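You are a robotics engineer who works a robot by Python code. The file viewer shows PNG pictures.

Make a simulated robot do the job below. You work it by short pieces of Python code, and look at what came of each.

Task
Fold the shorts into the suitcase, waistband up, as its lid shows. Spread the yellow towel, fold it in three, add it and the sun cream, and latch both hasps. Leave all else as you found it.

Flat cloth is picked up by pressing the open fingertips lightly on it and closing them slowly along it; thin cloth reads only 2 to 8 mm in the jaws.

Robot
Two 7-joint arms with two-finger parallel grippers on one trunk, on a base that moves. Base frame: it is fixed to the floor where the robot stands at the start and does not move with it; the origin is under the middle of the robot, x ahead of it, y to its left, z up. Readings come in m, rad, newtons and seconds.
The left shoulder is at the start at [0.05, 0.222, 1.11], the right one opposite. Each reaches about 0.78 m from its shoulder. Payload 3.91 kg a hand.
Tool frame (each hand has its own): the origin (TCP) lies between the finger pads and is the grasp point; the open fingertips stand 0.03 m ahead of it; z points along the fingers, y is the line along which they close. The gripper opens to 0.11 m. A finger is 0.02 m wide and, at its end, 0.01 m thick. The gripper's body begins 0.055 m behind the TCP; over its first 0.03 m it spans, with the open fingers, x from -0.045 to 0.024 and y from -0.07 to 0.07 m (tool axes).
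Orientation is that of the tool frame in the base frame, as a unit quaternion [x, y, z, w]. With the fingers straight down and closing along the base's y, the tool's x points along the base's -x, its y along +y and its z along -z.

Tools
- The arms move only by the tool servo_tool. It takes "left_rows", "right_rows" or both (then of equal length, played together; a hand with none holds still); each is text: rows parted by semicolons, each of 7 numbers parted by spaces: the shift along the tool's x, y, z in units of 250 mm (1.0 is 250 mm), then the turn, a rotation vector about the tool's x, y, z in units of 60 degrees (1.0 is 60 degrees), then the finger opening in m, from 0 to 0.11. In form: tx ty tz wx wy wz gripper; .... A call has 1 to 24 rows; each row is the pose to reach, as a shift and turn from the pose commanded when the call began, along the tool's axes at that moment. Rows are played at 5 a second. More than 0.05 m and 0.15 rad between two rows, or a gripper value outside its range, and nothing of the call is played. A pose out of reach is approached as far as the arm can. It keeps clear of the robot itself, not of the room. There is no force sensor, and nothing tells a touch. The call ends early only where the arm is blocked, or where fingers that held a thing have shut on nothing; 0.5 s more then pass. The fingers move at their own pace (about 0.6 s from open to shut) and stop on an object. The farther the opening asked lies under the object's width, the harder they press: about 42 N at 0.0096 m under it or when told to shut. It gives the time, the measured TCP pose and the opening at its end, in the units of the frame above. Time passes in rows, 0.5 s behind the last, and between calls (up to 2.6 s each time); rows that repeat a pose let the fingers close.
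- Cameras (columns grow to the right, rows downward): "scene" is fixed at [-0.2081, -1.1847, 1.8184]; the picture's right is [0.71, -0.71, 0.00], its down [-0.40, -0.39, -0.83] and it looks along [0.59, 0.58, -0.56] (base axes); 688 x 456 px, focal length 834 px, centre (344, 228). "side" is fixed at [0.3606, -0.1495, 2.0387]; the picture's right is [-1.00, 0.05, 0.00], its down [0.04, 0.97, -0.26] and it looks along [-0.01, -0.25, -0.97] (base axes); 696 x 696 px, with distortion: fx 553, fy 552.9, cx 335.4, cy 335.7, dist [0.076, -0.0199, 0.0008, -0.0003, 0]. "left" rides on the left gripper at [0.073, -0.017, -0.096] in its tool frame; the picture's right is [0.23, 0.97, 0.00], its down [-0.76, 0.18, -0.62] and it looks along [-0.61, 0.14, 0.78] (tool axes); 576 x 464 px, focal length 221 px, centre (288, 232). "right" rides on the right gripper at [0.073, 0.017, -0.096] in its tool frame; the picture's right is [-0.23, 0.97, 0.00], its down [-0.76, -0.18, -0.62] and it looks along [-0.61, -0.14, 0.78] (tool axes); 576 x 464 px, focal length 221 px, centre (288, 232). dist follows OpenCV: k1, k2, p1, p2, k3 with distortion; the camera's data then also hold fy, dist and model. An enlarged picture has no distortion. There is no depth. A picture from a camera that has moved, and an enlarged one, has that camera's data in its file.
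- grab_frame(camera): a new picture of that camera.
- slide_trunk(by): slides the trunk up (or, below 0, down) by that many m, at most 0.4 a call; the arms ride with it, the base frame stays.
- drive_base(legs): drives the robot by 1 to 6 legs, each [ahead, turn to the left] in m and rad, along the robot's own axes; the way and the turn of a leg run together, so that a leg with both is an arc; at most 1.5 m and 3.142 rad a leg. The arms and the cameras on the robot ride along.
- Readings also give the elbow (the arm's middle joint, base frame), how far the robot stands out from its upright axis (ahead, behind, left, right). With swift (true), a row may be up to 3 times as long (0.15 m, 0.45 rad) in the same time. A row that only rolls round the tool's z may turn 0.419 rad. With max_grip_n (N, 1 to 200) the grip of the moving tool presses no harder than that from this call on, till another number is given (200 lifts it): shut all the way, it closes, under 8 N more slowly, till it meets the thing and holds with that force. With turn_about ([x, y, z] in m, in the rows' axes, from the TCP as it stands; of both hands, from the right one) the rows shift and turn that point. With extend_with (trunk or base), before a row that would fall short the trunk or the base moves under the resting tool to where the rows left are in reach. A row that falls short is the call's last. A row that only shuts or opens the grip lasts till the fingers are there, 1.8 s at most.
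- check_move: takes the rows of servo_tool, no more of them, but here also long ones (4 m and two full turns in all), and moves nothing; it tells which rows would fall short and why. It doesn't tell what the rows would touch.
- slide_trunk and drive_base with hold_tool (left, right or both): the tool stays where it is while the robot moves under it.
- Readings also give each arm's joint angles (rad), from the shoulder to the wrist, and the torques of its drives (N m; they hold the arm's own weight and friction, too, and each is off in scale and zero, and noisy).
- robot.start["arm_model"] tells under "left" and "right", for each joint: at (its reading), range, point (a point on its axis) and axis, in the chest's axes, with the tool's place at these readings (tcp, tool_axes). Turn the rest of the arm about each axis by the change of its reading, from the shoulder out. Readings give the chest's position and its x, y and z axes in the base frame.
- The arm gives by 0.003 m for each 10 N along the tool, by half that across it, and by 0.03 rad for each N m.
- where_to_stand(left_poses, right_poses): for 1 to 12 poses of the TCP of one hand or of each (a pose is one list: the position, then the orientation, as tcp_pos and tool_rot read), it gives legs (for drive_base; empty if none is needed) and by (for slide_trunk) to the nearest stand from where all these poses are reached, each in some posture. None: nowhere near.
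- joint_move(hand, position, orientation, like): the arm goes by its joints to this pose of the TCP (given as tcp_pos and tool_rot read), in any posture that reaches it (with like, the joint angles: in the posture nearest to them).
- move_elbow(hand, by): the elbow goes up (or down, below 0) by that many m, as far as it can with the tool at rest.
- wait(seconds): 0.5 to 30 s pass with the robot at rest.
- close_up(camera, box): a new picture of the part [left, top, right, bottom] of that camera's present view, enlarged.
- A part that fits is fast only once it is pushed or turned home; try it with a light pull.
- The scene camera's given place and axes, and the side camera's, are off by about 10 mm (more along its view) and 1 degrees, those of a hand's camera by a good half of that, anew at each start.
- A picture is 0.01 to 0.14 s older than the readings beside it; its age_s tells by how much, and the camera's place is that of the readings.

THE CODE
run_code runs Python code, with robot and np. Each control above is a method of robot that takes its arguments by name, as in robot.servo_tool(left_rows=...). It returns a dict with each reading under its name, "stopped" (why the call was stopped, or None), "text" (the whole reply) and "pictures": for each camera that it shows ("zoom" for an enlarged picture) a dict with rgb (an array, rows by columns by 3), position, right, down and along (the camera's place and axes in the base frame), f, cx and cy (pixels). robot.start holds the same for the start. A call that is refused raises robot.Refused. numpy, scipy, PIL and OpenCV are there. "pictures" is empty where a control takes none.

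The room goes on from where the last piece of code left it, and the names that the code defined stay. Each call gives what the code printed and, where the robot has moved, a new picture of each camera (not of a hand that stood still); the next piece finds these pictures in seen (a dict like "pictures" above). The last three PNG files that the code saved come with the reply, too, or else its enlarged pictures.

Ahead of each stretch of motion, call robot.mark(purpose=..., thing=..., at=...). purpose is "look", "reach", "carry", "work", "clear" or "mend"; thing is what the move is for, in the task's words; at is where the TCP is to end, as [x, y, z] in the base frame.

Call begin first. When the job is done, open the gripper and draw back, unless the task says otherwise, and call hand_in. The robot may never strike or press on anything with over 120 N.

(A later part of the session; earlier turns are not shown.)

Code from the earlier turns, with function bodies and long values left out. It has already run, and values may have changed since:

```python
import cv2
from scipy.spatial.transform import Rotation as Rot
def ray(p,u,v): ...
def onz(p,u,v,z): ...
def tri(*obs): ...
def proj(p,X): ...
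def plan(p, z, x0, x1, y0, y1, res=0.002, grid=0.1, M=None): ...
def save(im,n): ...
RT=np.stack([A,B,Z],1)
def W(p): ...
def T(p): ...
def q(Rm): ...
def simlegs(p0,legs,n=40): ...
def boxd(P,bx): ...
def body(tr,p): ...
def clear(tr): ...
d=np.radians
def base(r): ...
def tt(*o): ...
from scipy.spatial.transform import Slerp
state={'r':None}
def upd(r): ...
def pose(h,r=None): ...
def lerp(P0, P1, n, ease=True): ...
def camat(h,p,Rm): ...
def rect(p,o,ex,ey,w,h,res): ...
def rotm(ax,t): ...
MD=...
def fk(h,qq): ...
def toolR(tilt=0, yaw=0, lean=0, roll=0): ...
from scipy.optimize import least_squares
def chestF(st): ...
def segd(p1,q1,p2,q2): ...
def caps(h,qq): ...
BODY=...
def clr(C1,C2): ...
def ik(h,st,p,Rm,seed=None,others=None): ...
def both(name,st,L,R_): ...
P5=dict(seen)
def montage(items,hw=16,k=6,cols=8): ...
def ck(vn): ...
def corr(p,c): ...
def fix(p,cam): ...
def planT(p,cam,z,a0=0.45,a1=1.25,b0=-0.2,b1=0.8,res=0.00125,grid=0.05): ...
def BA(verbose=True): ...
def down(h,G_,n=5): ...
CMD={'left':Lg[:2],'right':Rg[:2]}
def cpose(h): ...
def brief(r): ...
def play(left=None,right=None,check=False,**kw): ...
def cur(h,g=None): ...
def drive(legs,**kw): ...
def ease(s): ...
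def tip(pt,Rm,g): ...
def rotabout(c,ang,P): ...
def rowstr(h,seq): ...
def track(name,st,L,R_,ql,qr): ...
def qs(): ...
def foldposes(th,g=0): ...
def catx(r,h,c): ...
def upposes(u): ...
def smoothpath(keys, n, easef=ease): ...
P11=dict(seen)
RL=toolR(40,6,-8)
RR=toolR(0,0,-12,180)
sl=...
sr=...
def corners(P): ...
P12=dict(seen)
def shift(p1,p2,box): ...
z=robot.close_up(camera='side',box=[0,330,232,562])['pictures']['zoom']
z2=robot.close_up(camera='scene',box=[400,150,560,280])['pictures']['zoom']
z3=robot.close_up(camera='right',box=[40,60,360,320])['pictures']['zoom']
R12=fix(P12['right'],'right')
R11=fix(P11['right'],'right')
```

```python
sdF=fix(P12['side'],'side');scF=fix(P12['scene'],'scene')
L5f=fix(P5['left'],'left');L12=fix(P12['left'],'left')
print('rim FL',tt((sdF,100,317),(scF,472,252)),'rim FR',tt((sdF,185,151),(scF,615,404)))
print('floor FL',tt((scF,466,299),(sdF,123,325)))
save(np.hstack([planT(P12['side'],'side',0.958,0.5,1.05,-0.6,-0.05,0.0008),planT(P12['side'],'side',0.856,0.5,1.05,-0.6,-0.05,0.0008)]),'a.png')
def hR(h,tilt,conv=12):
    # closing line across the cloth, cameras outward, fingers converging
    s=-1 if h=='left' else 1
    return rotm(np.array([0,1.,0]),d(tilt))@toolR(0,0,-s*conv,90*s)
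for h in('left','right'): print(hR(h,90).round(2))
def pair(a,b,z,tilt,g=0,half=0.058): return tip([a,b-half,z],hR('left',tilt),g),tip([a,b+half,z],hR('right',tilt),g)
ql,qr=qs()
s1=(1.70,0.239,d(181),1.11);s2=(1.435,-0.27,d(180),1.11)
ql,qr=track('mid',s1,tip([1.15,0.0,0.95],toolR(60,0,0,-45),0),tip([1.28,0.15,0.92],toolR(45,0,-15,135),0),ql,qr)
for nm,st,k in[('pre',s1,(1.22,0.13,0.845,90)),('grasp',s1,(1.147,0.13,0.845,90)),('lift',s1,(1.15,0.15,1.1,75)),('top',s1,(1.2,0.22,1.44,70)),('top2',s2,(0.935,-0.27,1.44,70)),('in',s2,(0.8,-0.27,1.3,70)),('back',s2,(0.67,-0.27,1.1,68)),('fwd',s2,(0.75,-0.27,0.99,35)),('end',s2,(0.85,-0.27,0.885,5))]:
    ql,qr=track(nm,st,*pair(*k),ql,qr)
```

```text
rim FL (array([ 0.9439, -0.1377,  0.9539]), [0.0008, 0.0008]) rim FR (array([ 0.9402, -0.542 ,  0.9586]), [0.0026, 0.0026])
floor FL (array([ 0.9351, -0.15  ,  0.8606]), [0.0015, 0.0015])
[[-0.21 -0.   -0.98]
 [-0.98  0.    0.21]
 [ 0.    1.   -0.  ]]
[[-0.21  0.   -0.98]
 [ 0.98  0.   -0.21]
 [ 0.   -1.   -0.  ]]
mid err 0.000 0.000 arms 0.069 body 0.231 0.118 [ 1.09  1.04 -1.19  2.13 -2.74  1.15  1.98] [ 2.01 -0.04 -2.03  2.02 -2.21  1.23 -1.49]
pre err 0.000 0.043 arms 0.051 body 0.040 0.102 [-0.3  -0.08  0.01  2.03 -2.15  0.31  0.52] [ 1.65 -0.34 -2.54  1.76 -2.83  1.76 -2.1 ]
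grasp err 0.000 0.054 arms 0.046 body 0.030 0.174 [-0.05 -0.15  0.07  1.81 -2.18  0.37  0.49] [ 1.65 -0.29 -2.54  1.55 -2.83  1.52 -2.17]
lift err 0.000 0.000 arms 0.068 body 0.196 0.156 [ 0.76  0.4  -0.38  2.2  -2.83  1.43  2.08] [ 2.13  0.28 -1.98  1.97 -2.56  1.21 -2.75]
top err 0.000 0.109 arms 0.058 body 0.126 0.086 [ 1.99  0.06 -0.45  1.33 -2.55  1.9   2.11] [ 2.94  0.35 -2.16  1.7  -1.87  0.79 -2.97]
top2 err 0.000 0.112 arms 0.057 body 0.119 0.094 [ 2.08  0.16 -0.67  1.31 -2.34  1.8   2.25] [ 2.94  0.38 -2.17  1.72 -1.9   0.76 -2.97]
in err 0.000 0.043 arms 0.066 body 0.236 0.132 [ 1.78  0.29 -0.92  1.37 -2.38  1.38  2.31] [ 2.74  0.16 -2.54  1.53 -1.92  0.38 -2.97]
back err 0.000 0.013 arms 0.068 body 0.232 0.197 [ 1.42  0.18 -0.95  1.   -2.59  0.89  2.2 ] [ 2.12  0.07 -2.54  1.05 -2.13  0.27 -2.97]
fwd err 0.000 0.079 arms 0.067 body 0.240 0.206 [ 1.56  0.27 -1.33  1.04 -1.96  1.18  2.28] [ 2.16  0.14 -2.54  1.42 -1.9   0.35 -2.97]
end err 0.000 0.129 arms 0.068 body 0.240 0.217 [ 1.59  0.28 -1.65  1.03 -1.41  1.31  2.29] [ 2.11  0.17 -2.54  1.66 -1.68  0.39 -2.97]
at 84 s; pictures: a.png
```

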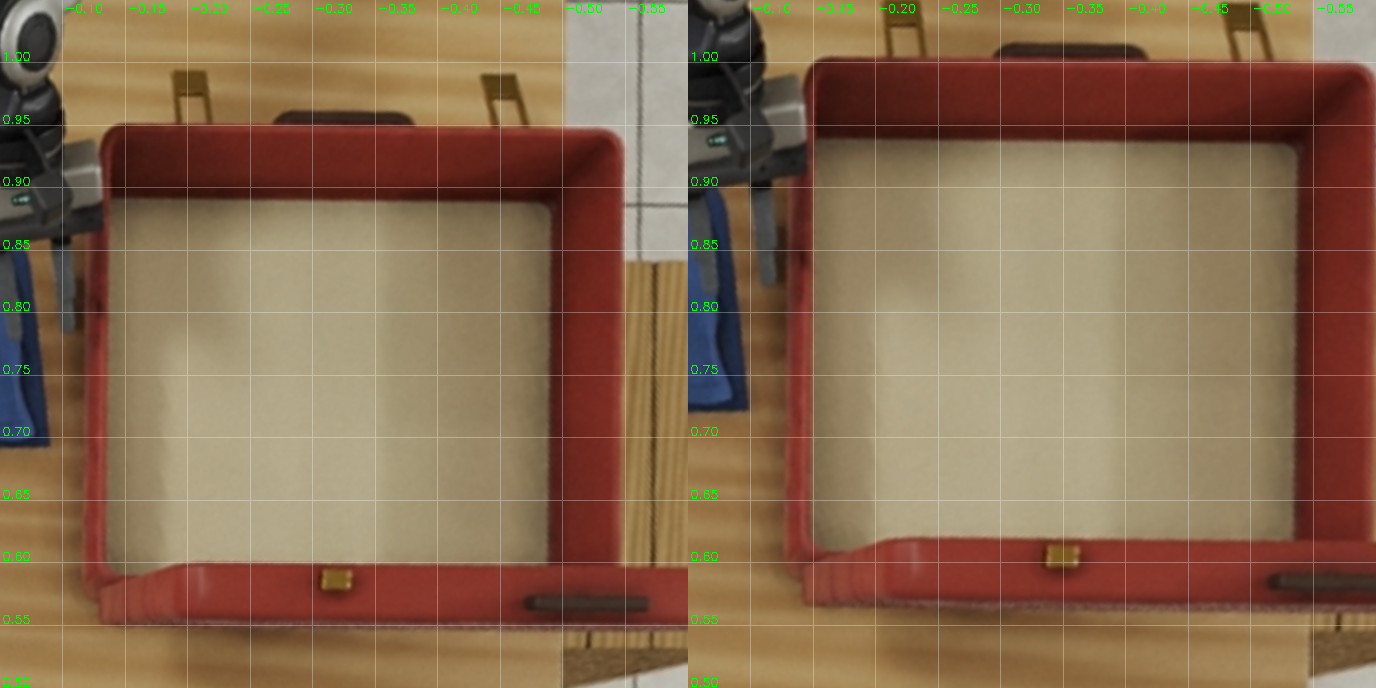

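```python
robot.mark(purpose='reach',thing='shorts (waistband)',at=list(W([1.41,0.08,0.99])))
r=drive([[-0.28,0]])
def pathL(n):
    c=cur('left');t0=c[0]+0.03*c[1][:,2];end=tip([1.225,0.072,0.86],hR('left',80),0.11)
    sl_=Slerp([0,1],Rot.from_matrix([c[1],end[1]]))
    pts=smoothpath([(0,t0),(0.55,[1.20,0.0,0.93]),(1,[1.225,0.072,0.86])],n)
    return [tip(p,sl_(ease((i+1)/n)).as_matrix(),0.03+0.08*min(1,(i+1)/n*1.3)) for i,p in enumerate(pts)]
def pathR(n):
    c=cur('right');t0=c[0]+0.03*c[1][:,2]
    ks=smoothpath([(0,np.r_[t0,0,-18,180,0.03]),(0.35,[1.33,0.2,0.955,15,-14,295,0.05]),(0.7,[1.26,0.23,0.91,52,-12,400,0.09]),(1,[1.225,0.188,0.86,80,-12,450,0.11])],n)
    return [tip(v[:3],rotm(np.array([0,1.,0]),d(v[3]))@toolR(0,0,v[4],v[5]),v[6]) for v in ks]
sl,sr=pathL(18),pathR(18)
ok=play(sl,sr,check=True)
```

```text
t 86.1 stopped: None | base [1.7138 0.2478 3.1554] chest z 1.1104
  left [ 1.0785 -0.0654  0.9876] z [-0.629 -0.169 -0.759] x [-0.771  0.013  0.636] w 0.0298 q [1.953, 0.723, -2.114, 1.407, -1.869, 0.922, 0.876] elbow [ 1.449 -0.165  1.188]
  right [1.4073 0.0817 0.9939] z [-0.005 -0.305 -0.952] x [ 1.    -0.003 -0.004] w 0.0299 q [1.859, -0.058, -1.607, 1.693, -1.354, 1.182, -1.37] elbow [1.375 0.426 1.194]
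right hand would fall short: row 14, 15, 16, 17, 18 (row 14: joint 5, 7 at its end (1 is at the shoulder); short by 0.011 m and 0.175 rad; another posture of the arm reaches the last pose; with extend_with the robot looks for a place from which the rows are in reach)
at 86 s; pictures: scene, right, left, side
```

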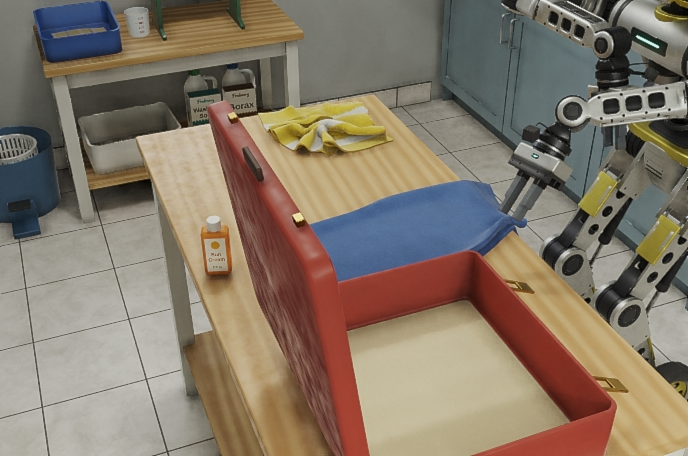

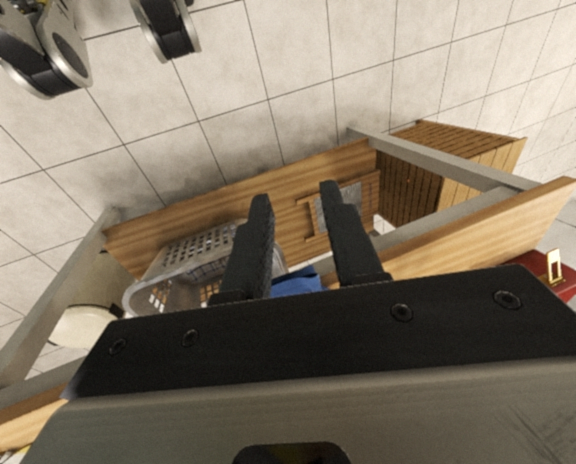

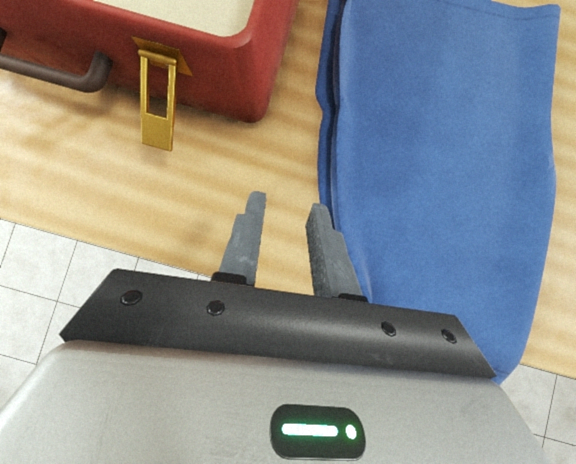

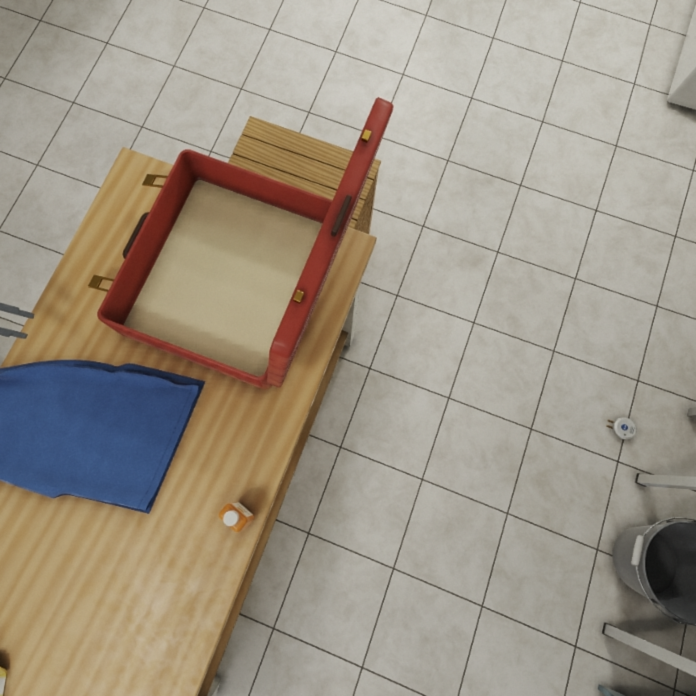

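```python
P13=dict(seen)
b0=base(state['r']);s1=(b0[0],b0[1],b0[2],1.11)
ql=np.array([0.6,0.5,-0.8,1.9,0.3,-1.0,-0.8]);qr=ql.copy();QS={}
for nm,st,k in[('pre',s1,(1.225,0.13,0.86,80)),('grasp',s1,(1.147,0.13,0.845,80)),('lift',s1,(1.15,0.15,1.1,72)),('top',s1,(1.2,0.22,1.44,70)),('top2',s2,(0.935,-0.27,1.44,70)),('in',s2,(0.8,-0.27,1.3,70)),('back',s2,(0.67,-0.27,1.1,68)),('fwd',s2,(0.75,-0.27,0.99,35)),('end',s2,(0.85,-0.27,0.885,5))]:
    ql,qr=track(nm,st,*pair(*k),ql,qr);QS[nm]=(ql,qr)
def jpath(h,q0,q1,st,n=8):
    o,Rc=chestF(st)
    for s in np.linspace(0,1,n):
        p,Rm,P,_=fk(h,q0+(q1-q0)*s);print(h,(o+Rc@(p+0.03*Rm[:,2])).round(3),'z',(Rc@Rm[:,2]).round(2),'x',(Rc@Rm[:,0]).round(2),'elbow',(o+Rc@P[3]).round(2))
q0l,q0r=qs();jpath('left',q0l,QS['pre'][0],s1);jpath('right',q0r,QS['pre'][1],s1)
z=robot.close_up(camera='scene',box=[450,170,560,260])
```

```text
pre err 0.000 0.000 arms 0.068 body 0.194 0.085 [ 0.05  0.78 -0.63  2.15 -0.54 -0.65 -0.32] [ 0.31  0.12 -1.05  1.83 -0.82 -1.03 -0.44]
grasp err 0.000 0.000 arms 0.068 body 0.233 0.126 [ 0.27  0.65 -0.67  1.86 -0.43 -0.53 -0.4 ] [ 0.45  0.06 -0.96  1.56 -0.76 -0.86 -0.38]
lift err 0.000 0.000 arms 0.068 body 0.220 0.174 [ 1.04  0.74 -0.72  2.13  0.51 -1.28 -0.72] [ 0.95 -0.06 -0.72  1.88 -0.09 -1.55 -0.9 ]
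top err 0.000 0.000 arms 0.068 body 0.143 0.124 [ 2.04  0.17 -0.59  1.3   0.76 -1.79 -0.98] [ 1.94 -0.24 -0.17  1.23  0.13 -1.93 -1.24]
top2 err 0.000 0.000 arms 0.068 body 0.119 0.119 [ 2.07  0.14 -0.64  1.31  0.77 -1.82 -0.9 ] [ 1.96 -0.08 -0.31  1.31  0.38 -1.95 -1.13]
in err 0.000 0.000 arms 0.068 body 0.234 0.213 [ 1.67  0.19 -0.71  1.37  0.6  -1.47 -0.95] [ 1.52 -0.05 -0.34  1.37  0.25 -1.6  -1.22]
back err 0.000 0.000 arms 0.068 body 0.227 0.211 [ 1.35  0.12 -0.77  1.    0.44 -0.93 -1.05] [ 1.24 -0.06 -0.37  1.    0.19 -1.   -1.3 ]
fwd err 0.000 0.000 arms 0.068 body 0.230 0.225 [ 1.34  0.15 -0.83  1.04  0.78 -1.39 -1.01] [ 1.28  0.09 -0.68  1.04  0.65 -1.45 -1.07]
end err 0.000 0.000 arms 0.068 body 0.229 0.229 [ 1.21  0.15 -0.84  1.03  1.01 -1.7  -0.93] [ 1.21  0.15 -0.83  1.03  1.   -1.71 -0.93]
left [ 1.06  -0.065  0.964] z [-0.63 -0.16 -0.76] x [-0.77  0.02  0.64] elbow [ 1.45 -0.16  1.19]
left [1.102 0.077 0.884] z [-0.52  0.3  -0.8 ] x [-0.83  0.06  0.56] elbow [ 1.44 -0.16  1.13]
left [1.157 0.186 0.866] z [-0.41  0.66 -0.63] x [-0.84 -0.01  0.54] elbow [ 1.44 -0.16  1.07]
left [1.196 0.245 0.888] z [-0.4   0.85 -0.34] x [-0.85 -0.2   0.49] elbow [ 1.46 -0.17  1.01]
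left [1.208 0.252 0.918] z [-0.52  0.85 -0.08] x [-0.81 -0.46  0.37] elbow [ 1.49 -0.17  0.97]
left [1.204 0.214 0.928] z [-0.71  0.7   0.05] x [-0.68 -0.71  0.2 ] elbow [ 1.53 -0.17  0.93]
left [1.203 0.148 0.907] z [-0.89  0.46  0.01] x [-0.46 -0.89  0.04] elbow [ 1.59 -0.17  0.9 ]
left [1.225 0.072 0.86 ] z [-0.96  0.21 -0.17] x [-0.2  -0.98 -0.04] elbow [ 1.64 -0.18  0.89]
right [1.408 0.075 0.965] z [-0.01 -0.3  -0.95] x [ 1.   -0.01 -0.  ] elbow [1.38 0.43 1.19]
right [1.464 0.011 0.982] z [ 0.29 -0.63 -0.72] x [ 0.9  -0.07  0.42] elbow [1.37 0.44 1.13]
right [ 1.481 -0.03   1.034] z [ 0.4  -0.86 -0.33] x [ 0.61 -0.02  0.79] elbow [1.37 0.44 1.07]
right [ 1.447 -0.042  1.086] z [ 0.26 -0.96  0.08] x [0.18 0.13 0.98] elbow [1.38 0.45 1.  ]
right [ 1.374 -0.022  1.105] z [-0.08 -0.93  0.35] x [-0.24  0.36  0.9 ] elbow [1.41 0.46 0.95]
right [1.29  0.027 1.071] z [-0.5  -0.78  0.39] x [-0.49  0.62  0.61] elbow [1.45 0.47 0.9 ]
right [1.23  0.101 0.982] z [-0.83 -0.52  0.19] x [-0.47  0.85  0.24] elbow [1.5  0.48 0.86]
right [1.225 0.188 0.86 ] z [-0.96 -0.21 -0.17] x [-0.2   0.98 -0.04] elbow [1.56 0.49 0.83]
at 86 s; pictures: 099_zoom.png
```

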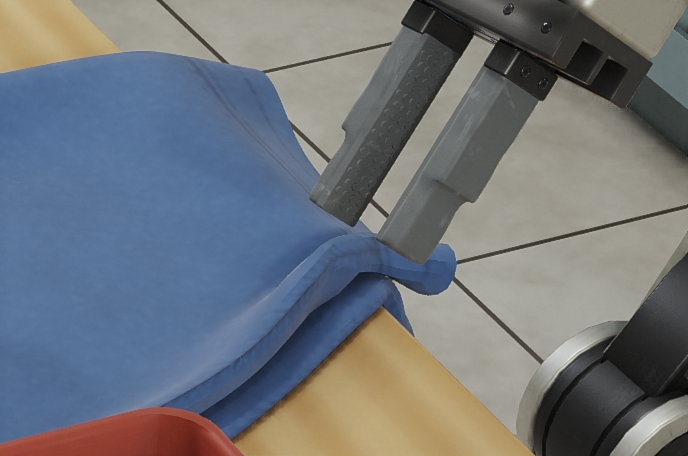

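```python
def iklike(h,st,P,like,w=np.array([.3,.3,.3,.1,.01,.01,.01])):
    o,Rc=chestF(st);pl=Rc.T@(P[0]-o);Rl=Rc.T@P[1];m=MD[h]
    def f(qq):
        pp,RR,_,_=fk(h,qq);return np.r_[(pp-pl)*100,Rot.from_matrix(Rl.T@RR).as_rotvec()*20,w*(qq-like)]
    r=least_squares(f,np.clip(like,m['rng'][:,0]+.06,m['rng'][:,1]-.06),bounds=(m['rng'][:,0]+.05,m['rng'][:,1]-.05));return r.x
PL,PR=pair(1.235,0.13,0.86,80,0.11)
qR=iklike('right',s1,PR,np.r_[q0r[:4],-1.2,-1.2,-0.5]);print(qR);jpath('right',q0r,qR,s1)
qL=iklike('left',s1,PL,np.r_[q0l[:4],-1.2,-1.2,-0.5]);print(qL)
qL2=iklike('left',s1,PL,np.r_[q0l[:4],-2.8,1,2]);print(qL2)
seq=pathL(8)+[pair(*k)[0] for k in[(1.147,0.13,0.835,80),(1.147,0.13,0.85,80),(1.15,0.14,0.95,76),(1.15,0.15,1.1,72),(1.17,0.18,1.3,70),(1.22,0.22,1.44,70)]]
play(seq,check=True)
```

```text
[ 1.3836  0.0735 -2.1628  1.8583 -0.1601 -1.6395  0.565 ]
right [1.408 0.075 0.965] z [-0.01 -0.3  -0.95] x [ 1.   -0.01 -0.  ] elbow [1.38 0.43 1.19]
right [1.451 0.024 0.959] z [ 0.23 -0.57 -0.79] x [ 0.87 -0.25  0.43] elbow [1.37 0.43 1.17]
right [ 1.462 -0.016  0.975] z [ 0.3  -0.8  -0.53] x [ 0.46 -0.36  0.81] elbow [1.37 0.44 1.15]
right [ 1.434 -0.039  0.992] z [ 0.17 -0.95 -0.26] x [-0.1  -0.28  0.95] elbow [1.36 0.45 1.13]
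right [ 1.375 -0.034  0.989] z [-0.13 -0.99 -0.09] x [-0.59  0.01  0.81] elbow [1.36 0.45 1.11]
right [1.306 0.007 0.96 ] z [-0.49 -0.87 -0.04] x [-0.77  0.41  0.49] elbow [1.36 0.46 1.09]
right [1.253 0.084 0.91 ] z [-0.8 -0.6 -0.1] x [-0.61  0.78  0.16] elbow [1.37 0.46 1.06]
right [1.235 0.188 0.86 ] z [-0.96 -0.21 -0.17] x [-0.2   0.98 -0.04] elbow [1.37 0.47 1.04]
[ 1.5563  0.8207 -2.471   2.1817 -0.6338 -1.3162  0.7153]
[-0.2584  0.0652 -0.0519  2.1814 -2.8123  0.5375  1.3443]
left hand would fall short: row 11, 12, 13, 14 (row 11: the arm would meet the robot's body; short by 0.044 m and 0.017 rad; another posture of the arm reaches the last pose; with extend_with the robot looks for a place from which the rows are in reach)
at 86 s; pictures: scene, side
```

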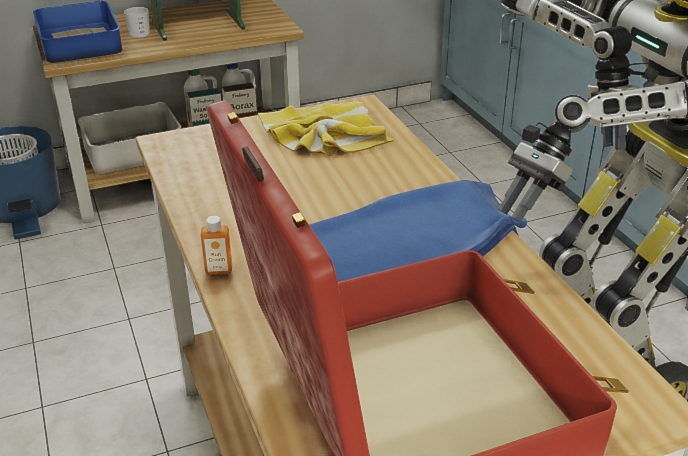

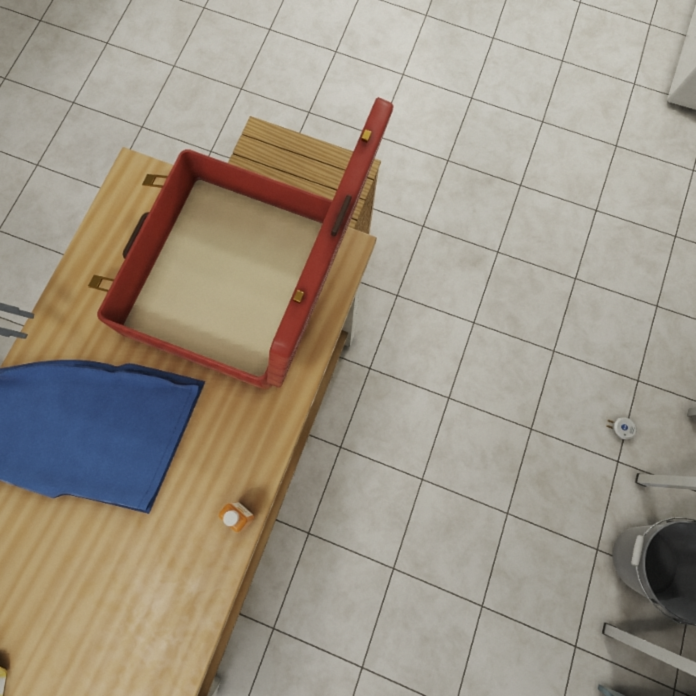

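```python
def handpts(h,qq,st,g=0.11):
    o,Rc=chestF(st);p,Rm,P,_=fk(h,qq);sg=-1 if h=='left' else 1
    L=[[x,y,z] for x in(-.045,.024) for y in(-.07,.07) for z in(-.055,-.085)]+[[x,y,z] for x in(-.01,.01) for y in(-g/2-.012,g/2+.012,-g/2,g/2) for z in(.03,0,-.03)]+[[x,sg*.017+y,z] for x in(.07,.105) for y in(-.02,.02) for z in(-.085,-.125)]
    return (p+np.array(L)@Rm.T)@Rc.T+o
def box3(P,bx):
    lo=np.array(bx[::2]);hi=np.array(bx[1::2]);return np.linalg.norm(np.maximum(np.maximum(lo-P,P-hi),0),axis=1).min()
ROOM={'table':(0.49,1.147,-0.55,0.75,0.78,0.85),'shorts':(0.7,1.2,-0.1,0.23,0.8,0.89),'case':(0.57,1.02,-0.55,-0.13,0.85,0.96)}
def jclear(h,q0,q1,st,qo,g=0.03):
    ho='left' if h=='right' else 'right';o={k:9 for k in list(ROOM)+['arm','body']}
    for s in np.linspace(0,1,15):
        qq=q0+(q1-q0)*s;P=handpts(h,qq,st,g)
        for k,b in ROOM.items(): o[k]=min(o[k],box3(P,b))
        o['arm']=min(o['arm'],clr(caps(h,qq),caps(ho,qo)));o['body']=min(o['body'],clr(caps(h,qq)[1:],BODY))
    return {k:round(float(v),3) for k,v in o.items()}
for tl,tr_ in[([1.235,0.072,0.86],[1.235,0.188,0.86]),([1.25,0.0,0.93],[1.25,0.24,0.88]),([1.27,-0.04,0.93],[1.25,0.26,0.88]),([1.25,-0.06,0.97],[1.25,0.30,0.9])]:
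    PL=tip(tl,hR('left',80),0.03);PR=tip(tr_,hR('right',80),0.03)
    qR=iklike('right',s1,PR,np.r_[q0r[:4],-1.2,-1.2,-0.5]);qL=iklike('left',s1,PL,np.r_[q0l[:4],-1.2,-1.2,-0.5])
    print(tl,tr_,qL.round(2),qR.round(2));print('  R first',jclear('right',q0r,qR,s1,q0l),jclear('left',q0l,qL,s1,qR));print('  L first',jclear('left',q0l,qL,s1,q0r),jclear('right',q0r,qR,s1,qL))
```

```text
[1.235, 0.072, 0.86] [1.235, 0.188, 0.86] [ 1.56  0.82 -2.47  2.18 -0.63 -1.32  0.72] [ 1.38  0.07 -2.16  1.86 -0.16 -1.64  0.57]
  R first {'table': 0.087, 'shorts': 0.028, 'case': 0.305, 'arm': 0.079, 'body': 0.107} {'table': 0.01, 'shorts': 0.0, 'case': 0.053, 'arm': 0.024, 'body': 0.189}
  L first {'table': 0.01, 'shorts': 0.0, 'case': 0.053, 'arm': 0.018, 'body': 0.189} {'table': 0.087, 'shorts': 0.028, 'case': 0.305, 'arm': -0.033, 'body': 0.107}
[1.25, 0.0, 0.93] [1.25, 0.24, 0.88] [ 1.76  1.34 -2.43  2.36 -0.66 -0.9   0.53] [ 1.46  0.22 -2.22  2.08 -0.19 -1.7   0.59]
  R first {'table': 0.105, 'shorts': 0.05, 'case': 0.334, 'arm': 0.083, 'body': 0.097} {'table': 0.031, 'shorts': 0.0, 'case': 0.053, 'arm': 0.141, 'body': 0.199}
  L first {'table': 0.031, 'shorts': 0.0, 'case': 0.053, 'arm': 0.044, 'body': 0.199} {'table': 0.105, 'shorts': 0.05, 'case': 0.334, 'arm': -0.02, 'body': 0.097}
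[1.27, -0.04, 0.93] [1.25, 0.26, 0.88] [ 1.7   1.58 -2.35  2.37 -0.77 -0.69  0.52] [ 1.47  0.29 -2.24  2.12 -0.23 -1.68  0.59]
  R first {'table': 0.105, 'shorts': 0.049, 'case': 0.341, 'arm': 0.086, 'body': 0.1} {'table': 0.023, 'shorts': 0.0, 'case': 0.053, 'arm': 0.2, 'body': 0.208}
  L first {'table': 0.023, 'shorts': 0.0, 'case': 0.053, 'arm': 0.074, 'body': 0.208} {'table': 0.105, 'shorts': 0.049, 'case': 0.341, 'arm': 0.016, 'body': 0.1}
[1.25, -0.06, 0.97] [1.25, 0.3, 0.9] [ 1.79  1.66 -2.22  2.35 -0.5  -0.51  0.33] [ 1.54  0.44 -2.27  2.24 -0.28 -1.64  0.58]
  R first {'table': 0.108, 'shorts': 0.054, 'case': 0.358, 'arm': 0.093, 'body': 0.107} {'table': 0.048, 'shorts': 0.007, 'case': 0.053, 'arm': 0.256, 'body': 0.217}
  L first {'table': 0.048, 'shorts': 0.007, 'case': 0.053, 'arm': 0.078, 'body': 0.217} {'table': 0.108, 'shorts': 0.054, 'case': 0.358, 'arm': 0.053, 'body': 0.107}
at 86 s; pictures: none, as the robot has not moved
```

```python
def jmove(h,P,like):
    r=upd(robot.joint_move(hand=h,position=[float(x) for x in W(P[0])],orientation=[float(x) for x in q(RT@P[1])],like=[float(x) for x in like]));CMD[h]=None;brief(r);return r
PR=tip([1.25,0.22,0.875],hR('right',80),0.03);qR=iklike('right',s1,PR,np.r_[q0r[:4],-1.2,-1.2,-0.5]);c=jclear('right',q0r,qR,s1,q0l);print(c)
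if min(c.values())>0.035:
    robot.mark(purpose='reach',thing='shorts (waistband)',at=list(W(PR[0])))
    jmove('right',PR,qR)
q0l,q0r=qs()
for tl,tilt in[([1.22,-0.02,1.0],80),([1.22,-0.02,1.04],80),([1.2,-0.06,1.02],85),([1.2,0.0,1.05],75),([1.18,-0.1,0.99],85)]:
    PL=tip(tl,hR('left',tilt),0.03);qL=iklike('left',s1,PL,np.r_[q0l[:4],-1.2,-1.2,-0.5]);print(tl,qL.round(2),jclear('left',q0l,qL,s1,q0r))
```

```text
{'table': 0.104, 'shorts': 0.045, 'case': 0.327, 'arm': 0.081, 'body': 0.095}
t 90.4 stopped: None | base [1.7143 0.2478 3.1554] chest z 1.1101
  left [ 1.0789 -0.0653  0.9871] z [-0.63  -0.166 -0.759] x [-0.771  0.015  0.637] w 0.0298 q [1.953, 0.723, -2.115, 1.407, -1.869, 0.922, 0.874] elbow [ 1.45  -0.165  1.188]
  right [1.2791 0.2264 0.88  ] z [-0.964 -0.207 -0.169] x [-0.204  0.978 -0.034] w 0.0299 q [1.447, 0.157, -2.21, 2.025, -0.166, -1.712, 0.59] elbow [1.365 0.493 1.062]
[1.22, -0.02, 1.0] [ 1.9   1.46 -2.22  2.35 -0.26 -0.67  0.23] {'table': 0.07, 'shorts': 0.03, 'case': 0.053, 'arm': 0.172, 'body': 0.21}
[1.22, -0.02, 1.04] [ 1.98  1.5  -2.13  2.38  0.02 -0.65  0.02] {'table': 0.085, 'shorts': 0.045, 'case': 0.053, 'arm': 0.186, 'body': 0.205}
[1.2, -0.06, 1.02] [ 1.9   1.53 -2.19  2.23 -0.41 -0.51  0.35] {'table': 0.072, 'shorts': 0.032, 'case': 0.053, 'arm': 0.206, 'body': 0.238}
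[1.2, 0.0, 1.05] [ 2.05  1.36 -2.1   2.33  0.29 -0.71 -0.07] {'table': 0.093, 'shorts': 0.053, 'case': 0.053, 'arm': 0.19, 'body': 0.212}
[1.18, -0.1, 0.99] [ 1.86  1.51 -2.24  2.05 -0.77 -0.42  0.7 ] {'table': 0.062, 'shorts': 0.022, 'case': 0.053, 'arm': 0.231, 'body': 0.263}
at 90 s; pictures: scene, right, side
```

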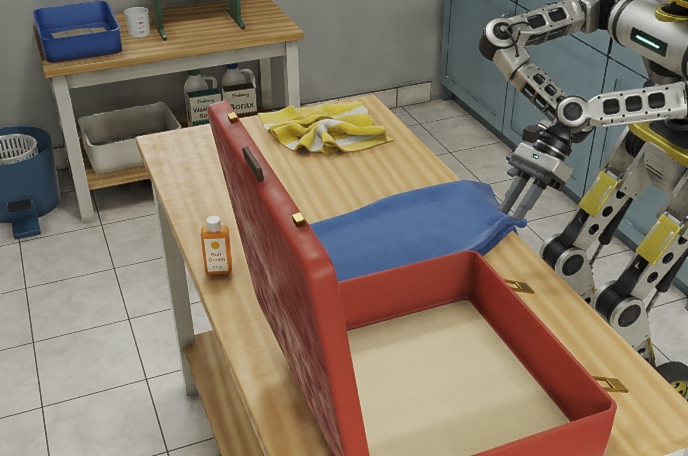

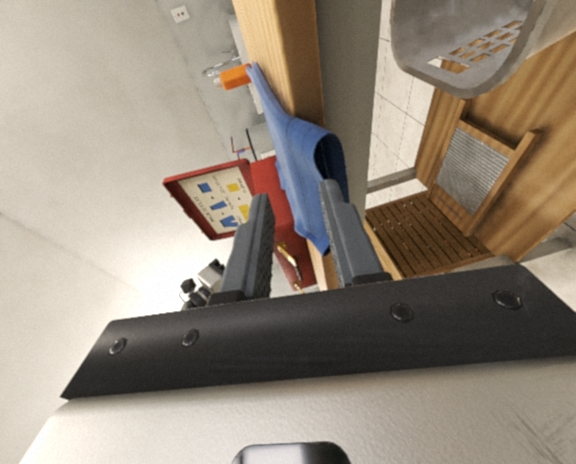

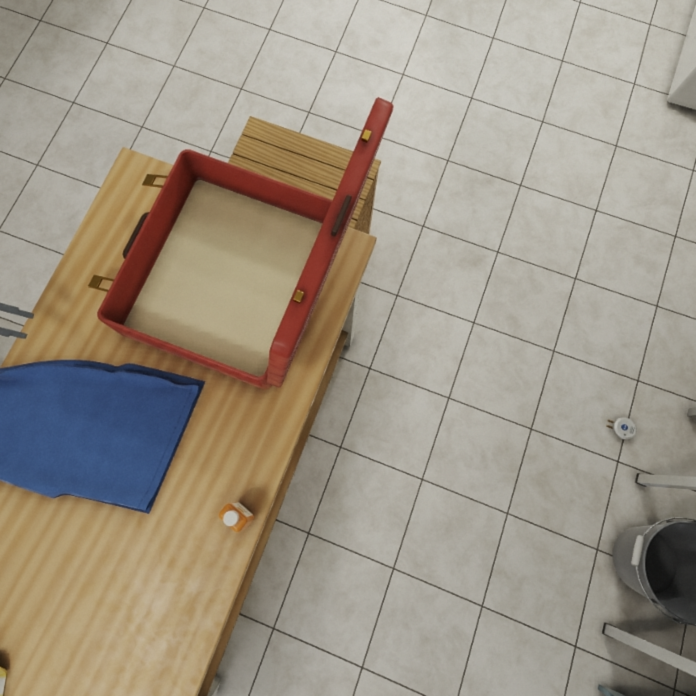

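```python
P14=dict(seen)
zR=robot.close_up(camera='right',box=[250,90,410,280])['pictures']['zoom'];save(zR['rgb'],'a.png')
PL=tip([1.22,-0.01,1.02],hR('left',80),0.03);qL=iklike('left',s1,PL,np.r_[q0l[:4],-1.2,-1.2,-0.5]);c=jclear('left',q0l,qL,s1,q0r);print(c)
if min(c.values())>0.03:
    robot.mark(purpose='reach',thing='shorts (waistband)',at=list(W([1.25,0.06,0.85])))
    jmove('left',PL,qL)
    EL=tip([1.225,0.066,0.845],hR('left',82),0.11);ER=tip([1.225,0.188,0.845],hR('right',82),0.11)
    sl=lerp(cur('left'),EL,7);sr=lerp(cur('right'),ER,7)
    sl=[(p+np.array([0.025*np.sin(np.pi*(i+1)/7),0,0]),R_,g) for i,(p,R_,g) in enumerate(sl)]
    if play(sl,sr,check=True): play(sl,sr)
```

```text
{'table': 0.078, 'shorts': 0.038, 'case': 0.053, 'arm': 0.174, 'body': 0.202}
t 93.2 stopped: None | base [1.7143 0.2478 3.1554] chest z 1.11
  left [ 1.2499 -0.0161  1.025 ] z [-0.963  0.21  -0.171] x [-0.207 -0.978 -0.036] w 0.0298 q [1.932, 1.438, -2.18, 2.388, -0.126, -0.707, 0.15] elbow [ 1.616 -0.27   1.119]
  right [1.279  0.2261 0.8802] z [-0.964 -0.208 -0.168] x [-0.205  0.978 -0.033] w 0.0299 q [1.447, 0.155, -2.208, 2.025, -0.166, -1.712, 0.59] elbow [1.365 0.493 1.061]
every row is in reach
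t 95.1 stopped: None | base [1.7143 0.2478 3.1554] chest z 1.1108
  left [1.2533 0.0601 0.8494] z [-0.968  0.208 -0.137] x [-0.206 -0.978 -0.029] w 0.1098 q [1.264, 0.93, -2.157, 2.089, -0.757, -1.176, 0.595] elbow [ 1.492 -0.208  1.042]
  right [1.2549 0.1939 0.8487] z [-0.969 -0.206 -0.138] x [-0.204  0.979 -0.03 ] w 0.1099 q [1.36, 0.054, -2.215, 1.785, -0.201, -1.628, 0.614] elbow [1.37  0.462 1.037]
at 95 s; pictures: scene, right, left, side, a.png
```

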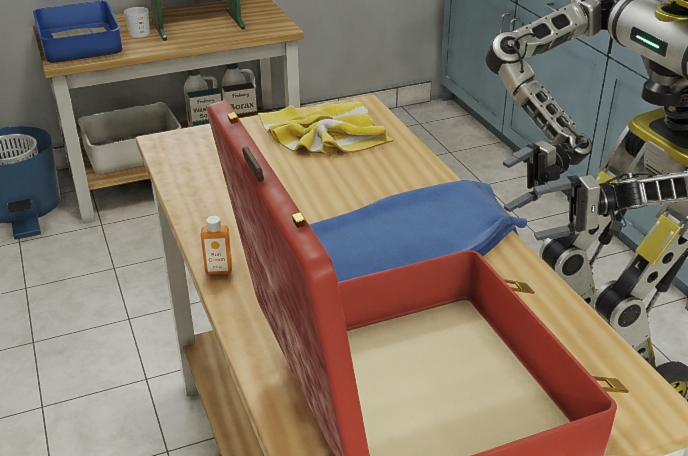

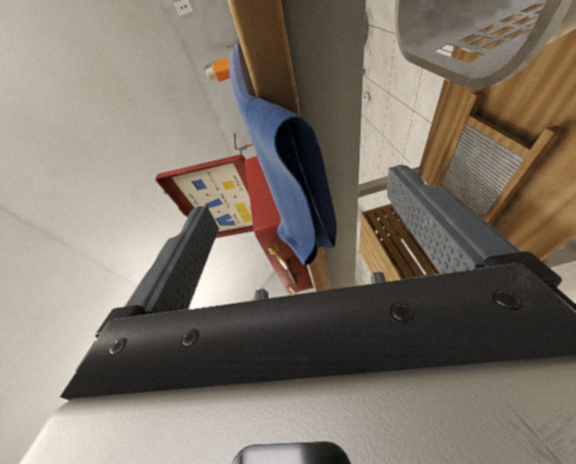

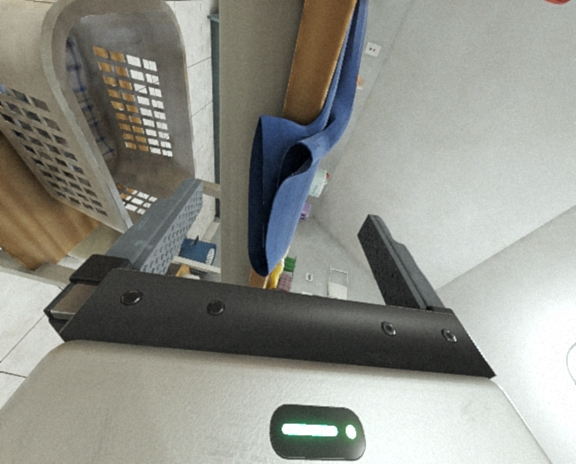

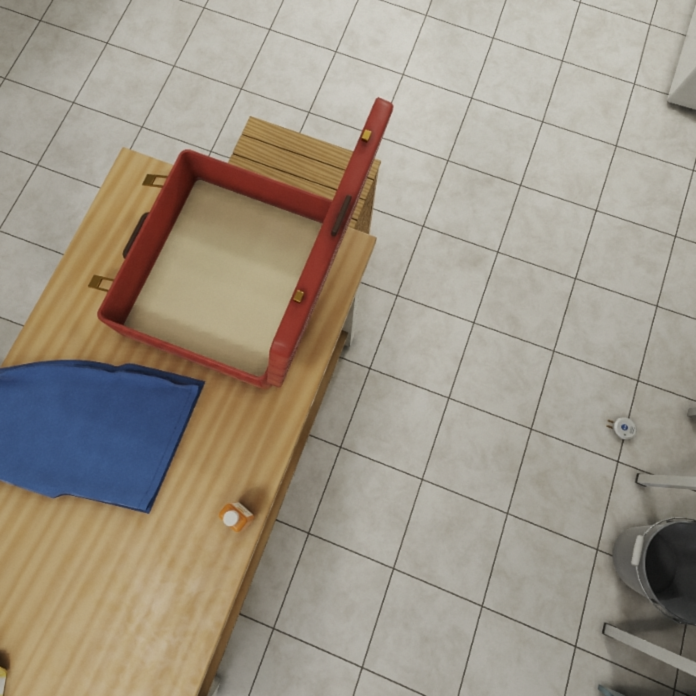

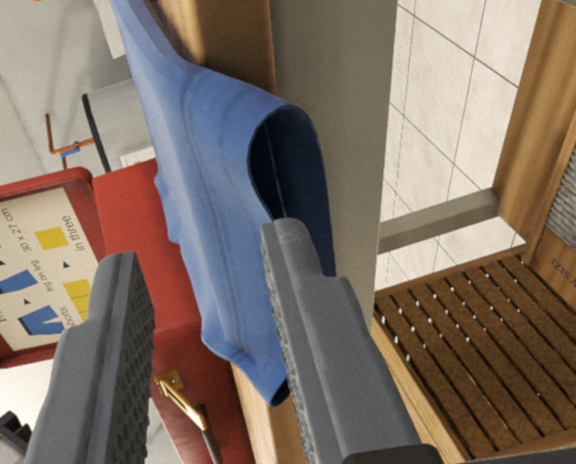

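```python
P15=dict(seen);L15,R15=fix(P15['left'],'left'),fix(P15['right'],'right')
print('bottom outer corner',tt((L15,262,116),(R15,334,247)))
print('top outer corner',tt((L15,301,141),(R15,308,264)))
print('fold end',tt((L15,264,277),(R15,295,116)))
def ona(p,u,v,a):
    o,dr=ray(p,u,v);o,dr=T(o),T(dr);return o+dr*(a-o[0])/dr[0]
def onb(p,u,v,b):
    o,dr=ray(p,u,v);o,dr=T(o),T(dr);return o+dr*(b-o[1])/dr[1]
for a in(1.138,1.142,1.146):
    print(a,'L top edge',ona(L15,354,5,a),ona(L15,323,110,a),'bottom',ona(L15,304,5,a),ona(L15,283,115,a),'R top',ona(R15,233,3,a),ona(R15,256,92,a),'bot',ona(R15,281,3,a),ona(R15,300,108,a))
for u,v in[(251,160),(248,215),(250,255)]: print('lowest edge',ona(L15,u,v,1.18))
zl=robot.close_up(camera='left',box=[220,90,380,290]);zr=robot.close_up(camera='right',box=[230,80,390,280])
```

```text
bottom outer corner (array([1.1679, 0.0346, 0.809 ]), [0.0003, 0.0003])
top outer corner (array([1.183 , 0.0364, 0.8448]), [0.003, 0.003])
fold end (array([1.1915, 0.2209, 0.8374]), [0.0071, 0.0071])
1.138 L top edge [ 1.138  -0.0326  0.8498] [1.138  0.0281 0.8519] bottom [ 1.138  -0.0255  0.8201] [1.138  0.0413 0.821 ] R top [1.138  0.2716 0.8471] [1.138  0.2236 0.849 ] bot [1.138  0.2649 0.8189] [1.138  0.2027 0.818 ]
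1.142 L top edge [ 1.142  -0.0326  0.8496] [1.142  0.0267 0.8517] bottom [ 1.142  -0.0257  0.8206] [1.142  0.0397 0.8214] R top [1.142  0.2718 0.8471] [1.142  0.2248 0.849 ] bot [1.142  0.2653 0.8195] [1.142  0.2043 0.8186]
1.146 L top edge [ 1.146  -0.0327  0.8494] [1.146  0.0254 0.8515] bottom [ 1.146  -0.0259  0.821 ] [1.146  0.0381 0.8219] R top [1.146  0.272  0.8471] [1.146 0.226 0.849] bot [1.146  0.2656 0.8201] [1.146  0.206  0.8192]
lowest edge [1.18   0.065  0.8077]
lowest edge [1.18   0.1275 0.8111]
lowest edge [1.18   0.1963 0.8201]
at 95 s; pictures: 109_zoom.png, 110_zoom.png
```

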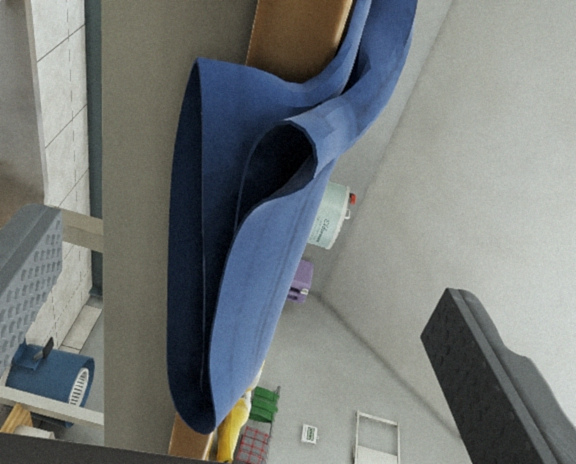

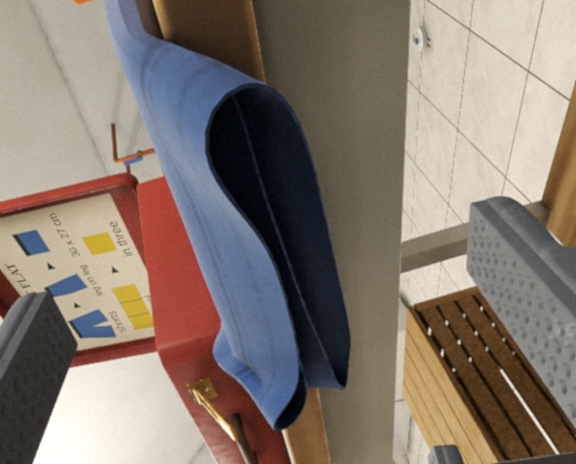

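```python
def bylow(h,a,z,g,b,tilt=82):
    Rm=hR(h,tilt);nrm=np.array([-np.cos(d(tilt)),0,np.sin(d(tilt))])
    return tip(np.array([a,b,z])+nrm*g/2,Rm,g)
keys=[(1.21,0.790,0.11),(1.178,0.789,0.11),(1.153,0.790,0.11),(1.150,0.803,0.10),(1.159,0.818,0.085),(1.168,0.835,0.07),(1.170,0.847,0.058),(1.160,0.850,0.052),(1.151,0.8505,0.046),(1.151,0.851,0.03),(1.151,0.8515,0.015),(1.151,0.852,0.0),(1.151,0.852,0.0)]
sl=[bylow('left',*k,0.066) for k in keys];sr=[bylow('right',*k,0.188) for k in keys]
if play(sl,sr,check=True):
    robot.mark(purpose='work',thing='shorts (grip the waistband)',at=list(W(sr[-1][0])))
    r=play(sl,sr)
```

```text
every row is in reach
t 97.8 stopped: None | base [1.7143 0.2478 3.1554] chest z 1.1105
  left [1.1793 0.0596 0.8576] z [-0.969  0.208 -0.134] x [-0.206 -0.978 -0.028] w 0.0065 q [1.323, 0.843, -2.079, 1.871, -0.661, -1.0, 0.646] elbow [ 1.469 -0.191  1.049]
  right [1.1805 0.1941 0.8567] z [-0.97  -0.202 -0.132] x [-0.2    0.979 -0.028] w 0.0069 q [1.408, 0.068, -2.183, 1.58, -0.169, -1.388, 0.63] elbow [1.366 0.467 1.051]
at 98 s; pictures: scene, right, left, side
```

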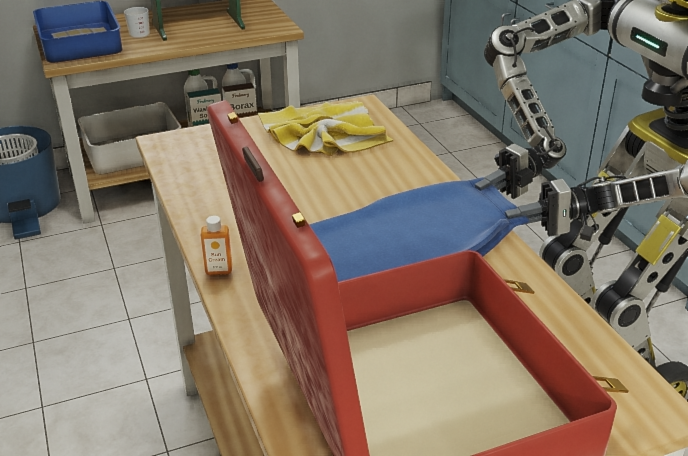

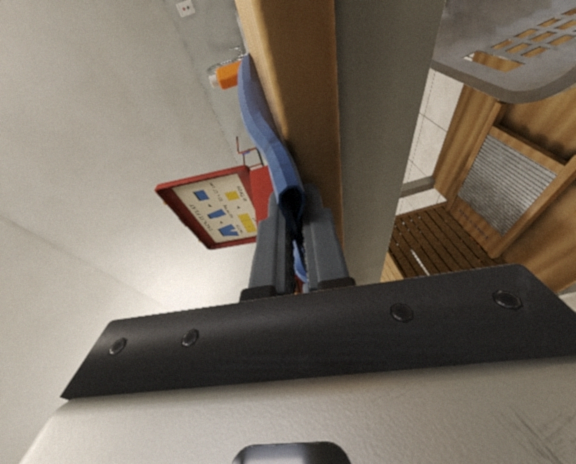

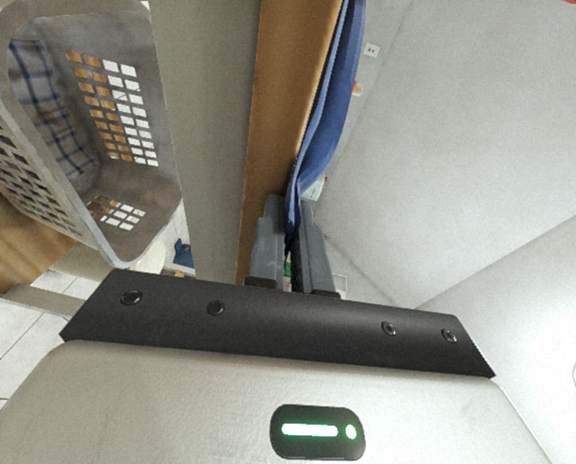

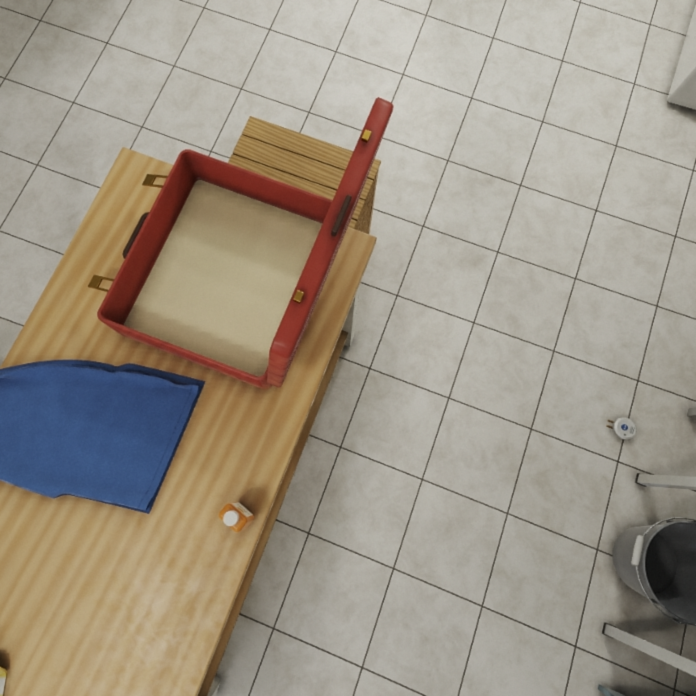

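```python
HALF=0.061
def pairs(keys,n,half=None,g=0):
    out=[pair(*v,g,half or HALF) for v in smoothpath(keys,n)];return [o[0] for o in out],[o[1] for o in out]
sl,sr=pairs([(0,[1.151,0.127,0.852,82]),(0.15,[1.135,0.127,0.95,76]),(0.5,[1.125,0.135,1.17,70]),(0.72,[1.14,0.17,1.31,70]),(1,[1.20,0.235,1.42,72])],22)
if play(sl,sr,check=True):
    robot.mark(purpose='carry',thing='shorts',at=list(W(sr[-1][0])))
    r=play(sl,sr)
```

```text
every row is in reach
t 102.9 stopped: None | base [1.7143 0.2478 3.1554] chest z 1.1105
  left [1.2281 0.1681 1.4283] z [-0.93   0.206 -0.305] x [-0.196 -0.979 -0.065] w 0.0065 q [2.676, 0.449, -1.782, 1.422, 1.609, -1.093, -0.625] elbow [ 1.541 -0.09   1.356]
  right [1.2273 0.3043 1.428 ] z [-0.928 -0.208 -0.309] x [-0.197  0.978 -0.066] w 0.0069 q [2.459, 0.433, -1.443, 1.415, 1.361, -1.333, -0.607] elbow [1.482 0.572 1.328]
at 103 s; pictures: scene, right, left, side
```

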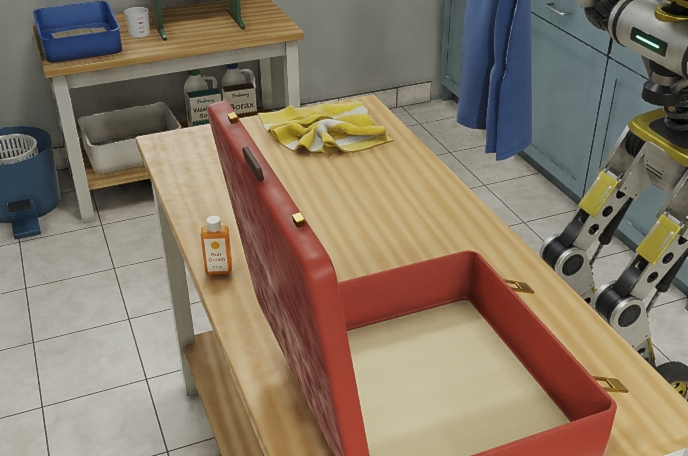

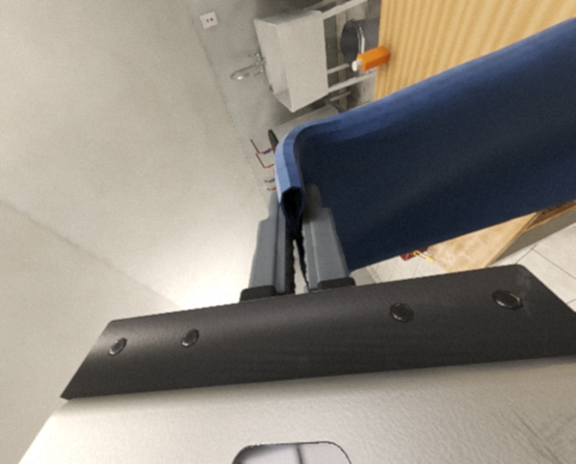

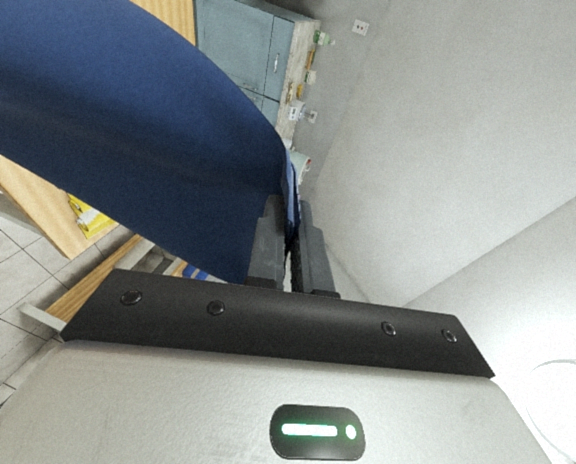

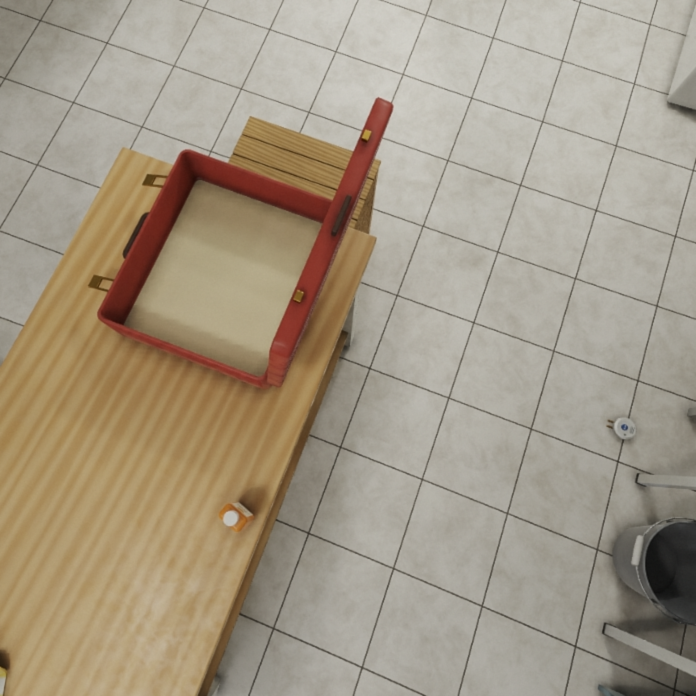

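```python
P16=dict(seen)
z=robot.close_up(camera='scene',box=[400,0,600,180])
s16=fix(P16['scene'],'scene')
for u,v in[(457,122),(486,129),(486,152),(497,160),(531,144)]: print(ona(s16,u,v,1.18),ona(s16,u,v,1.14),ona(s16,u,v,1.22))
```

```text
[1.18   0.3449 0.9418] [1.14   0.2775 0.9807] [1.22   0.4124 0.9028]
[1.18   0.2203 0.9823] [1.14   0.1584 1.0195] [1.22   0.2822 0.9451]
[1.18   0.2113 0.93  ] [1.14   0.1498 0.9695] [1.22   0.2728 0.8905]
[1.18   0.1654 0.9335] [1.14   0.1059 0.9728] [1.22   0.2249 0.8941]
[1.18   0.0527 1.0278] [ 1.14   -0.0018  1.063 ] [1.22   0.1071 0.9927]
at 107 s; pictures: 117_zoom.png
```

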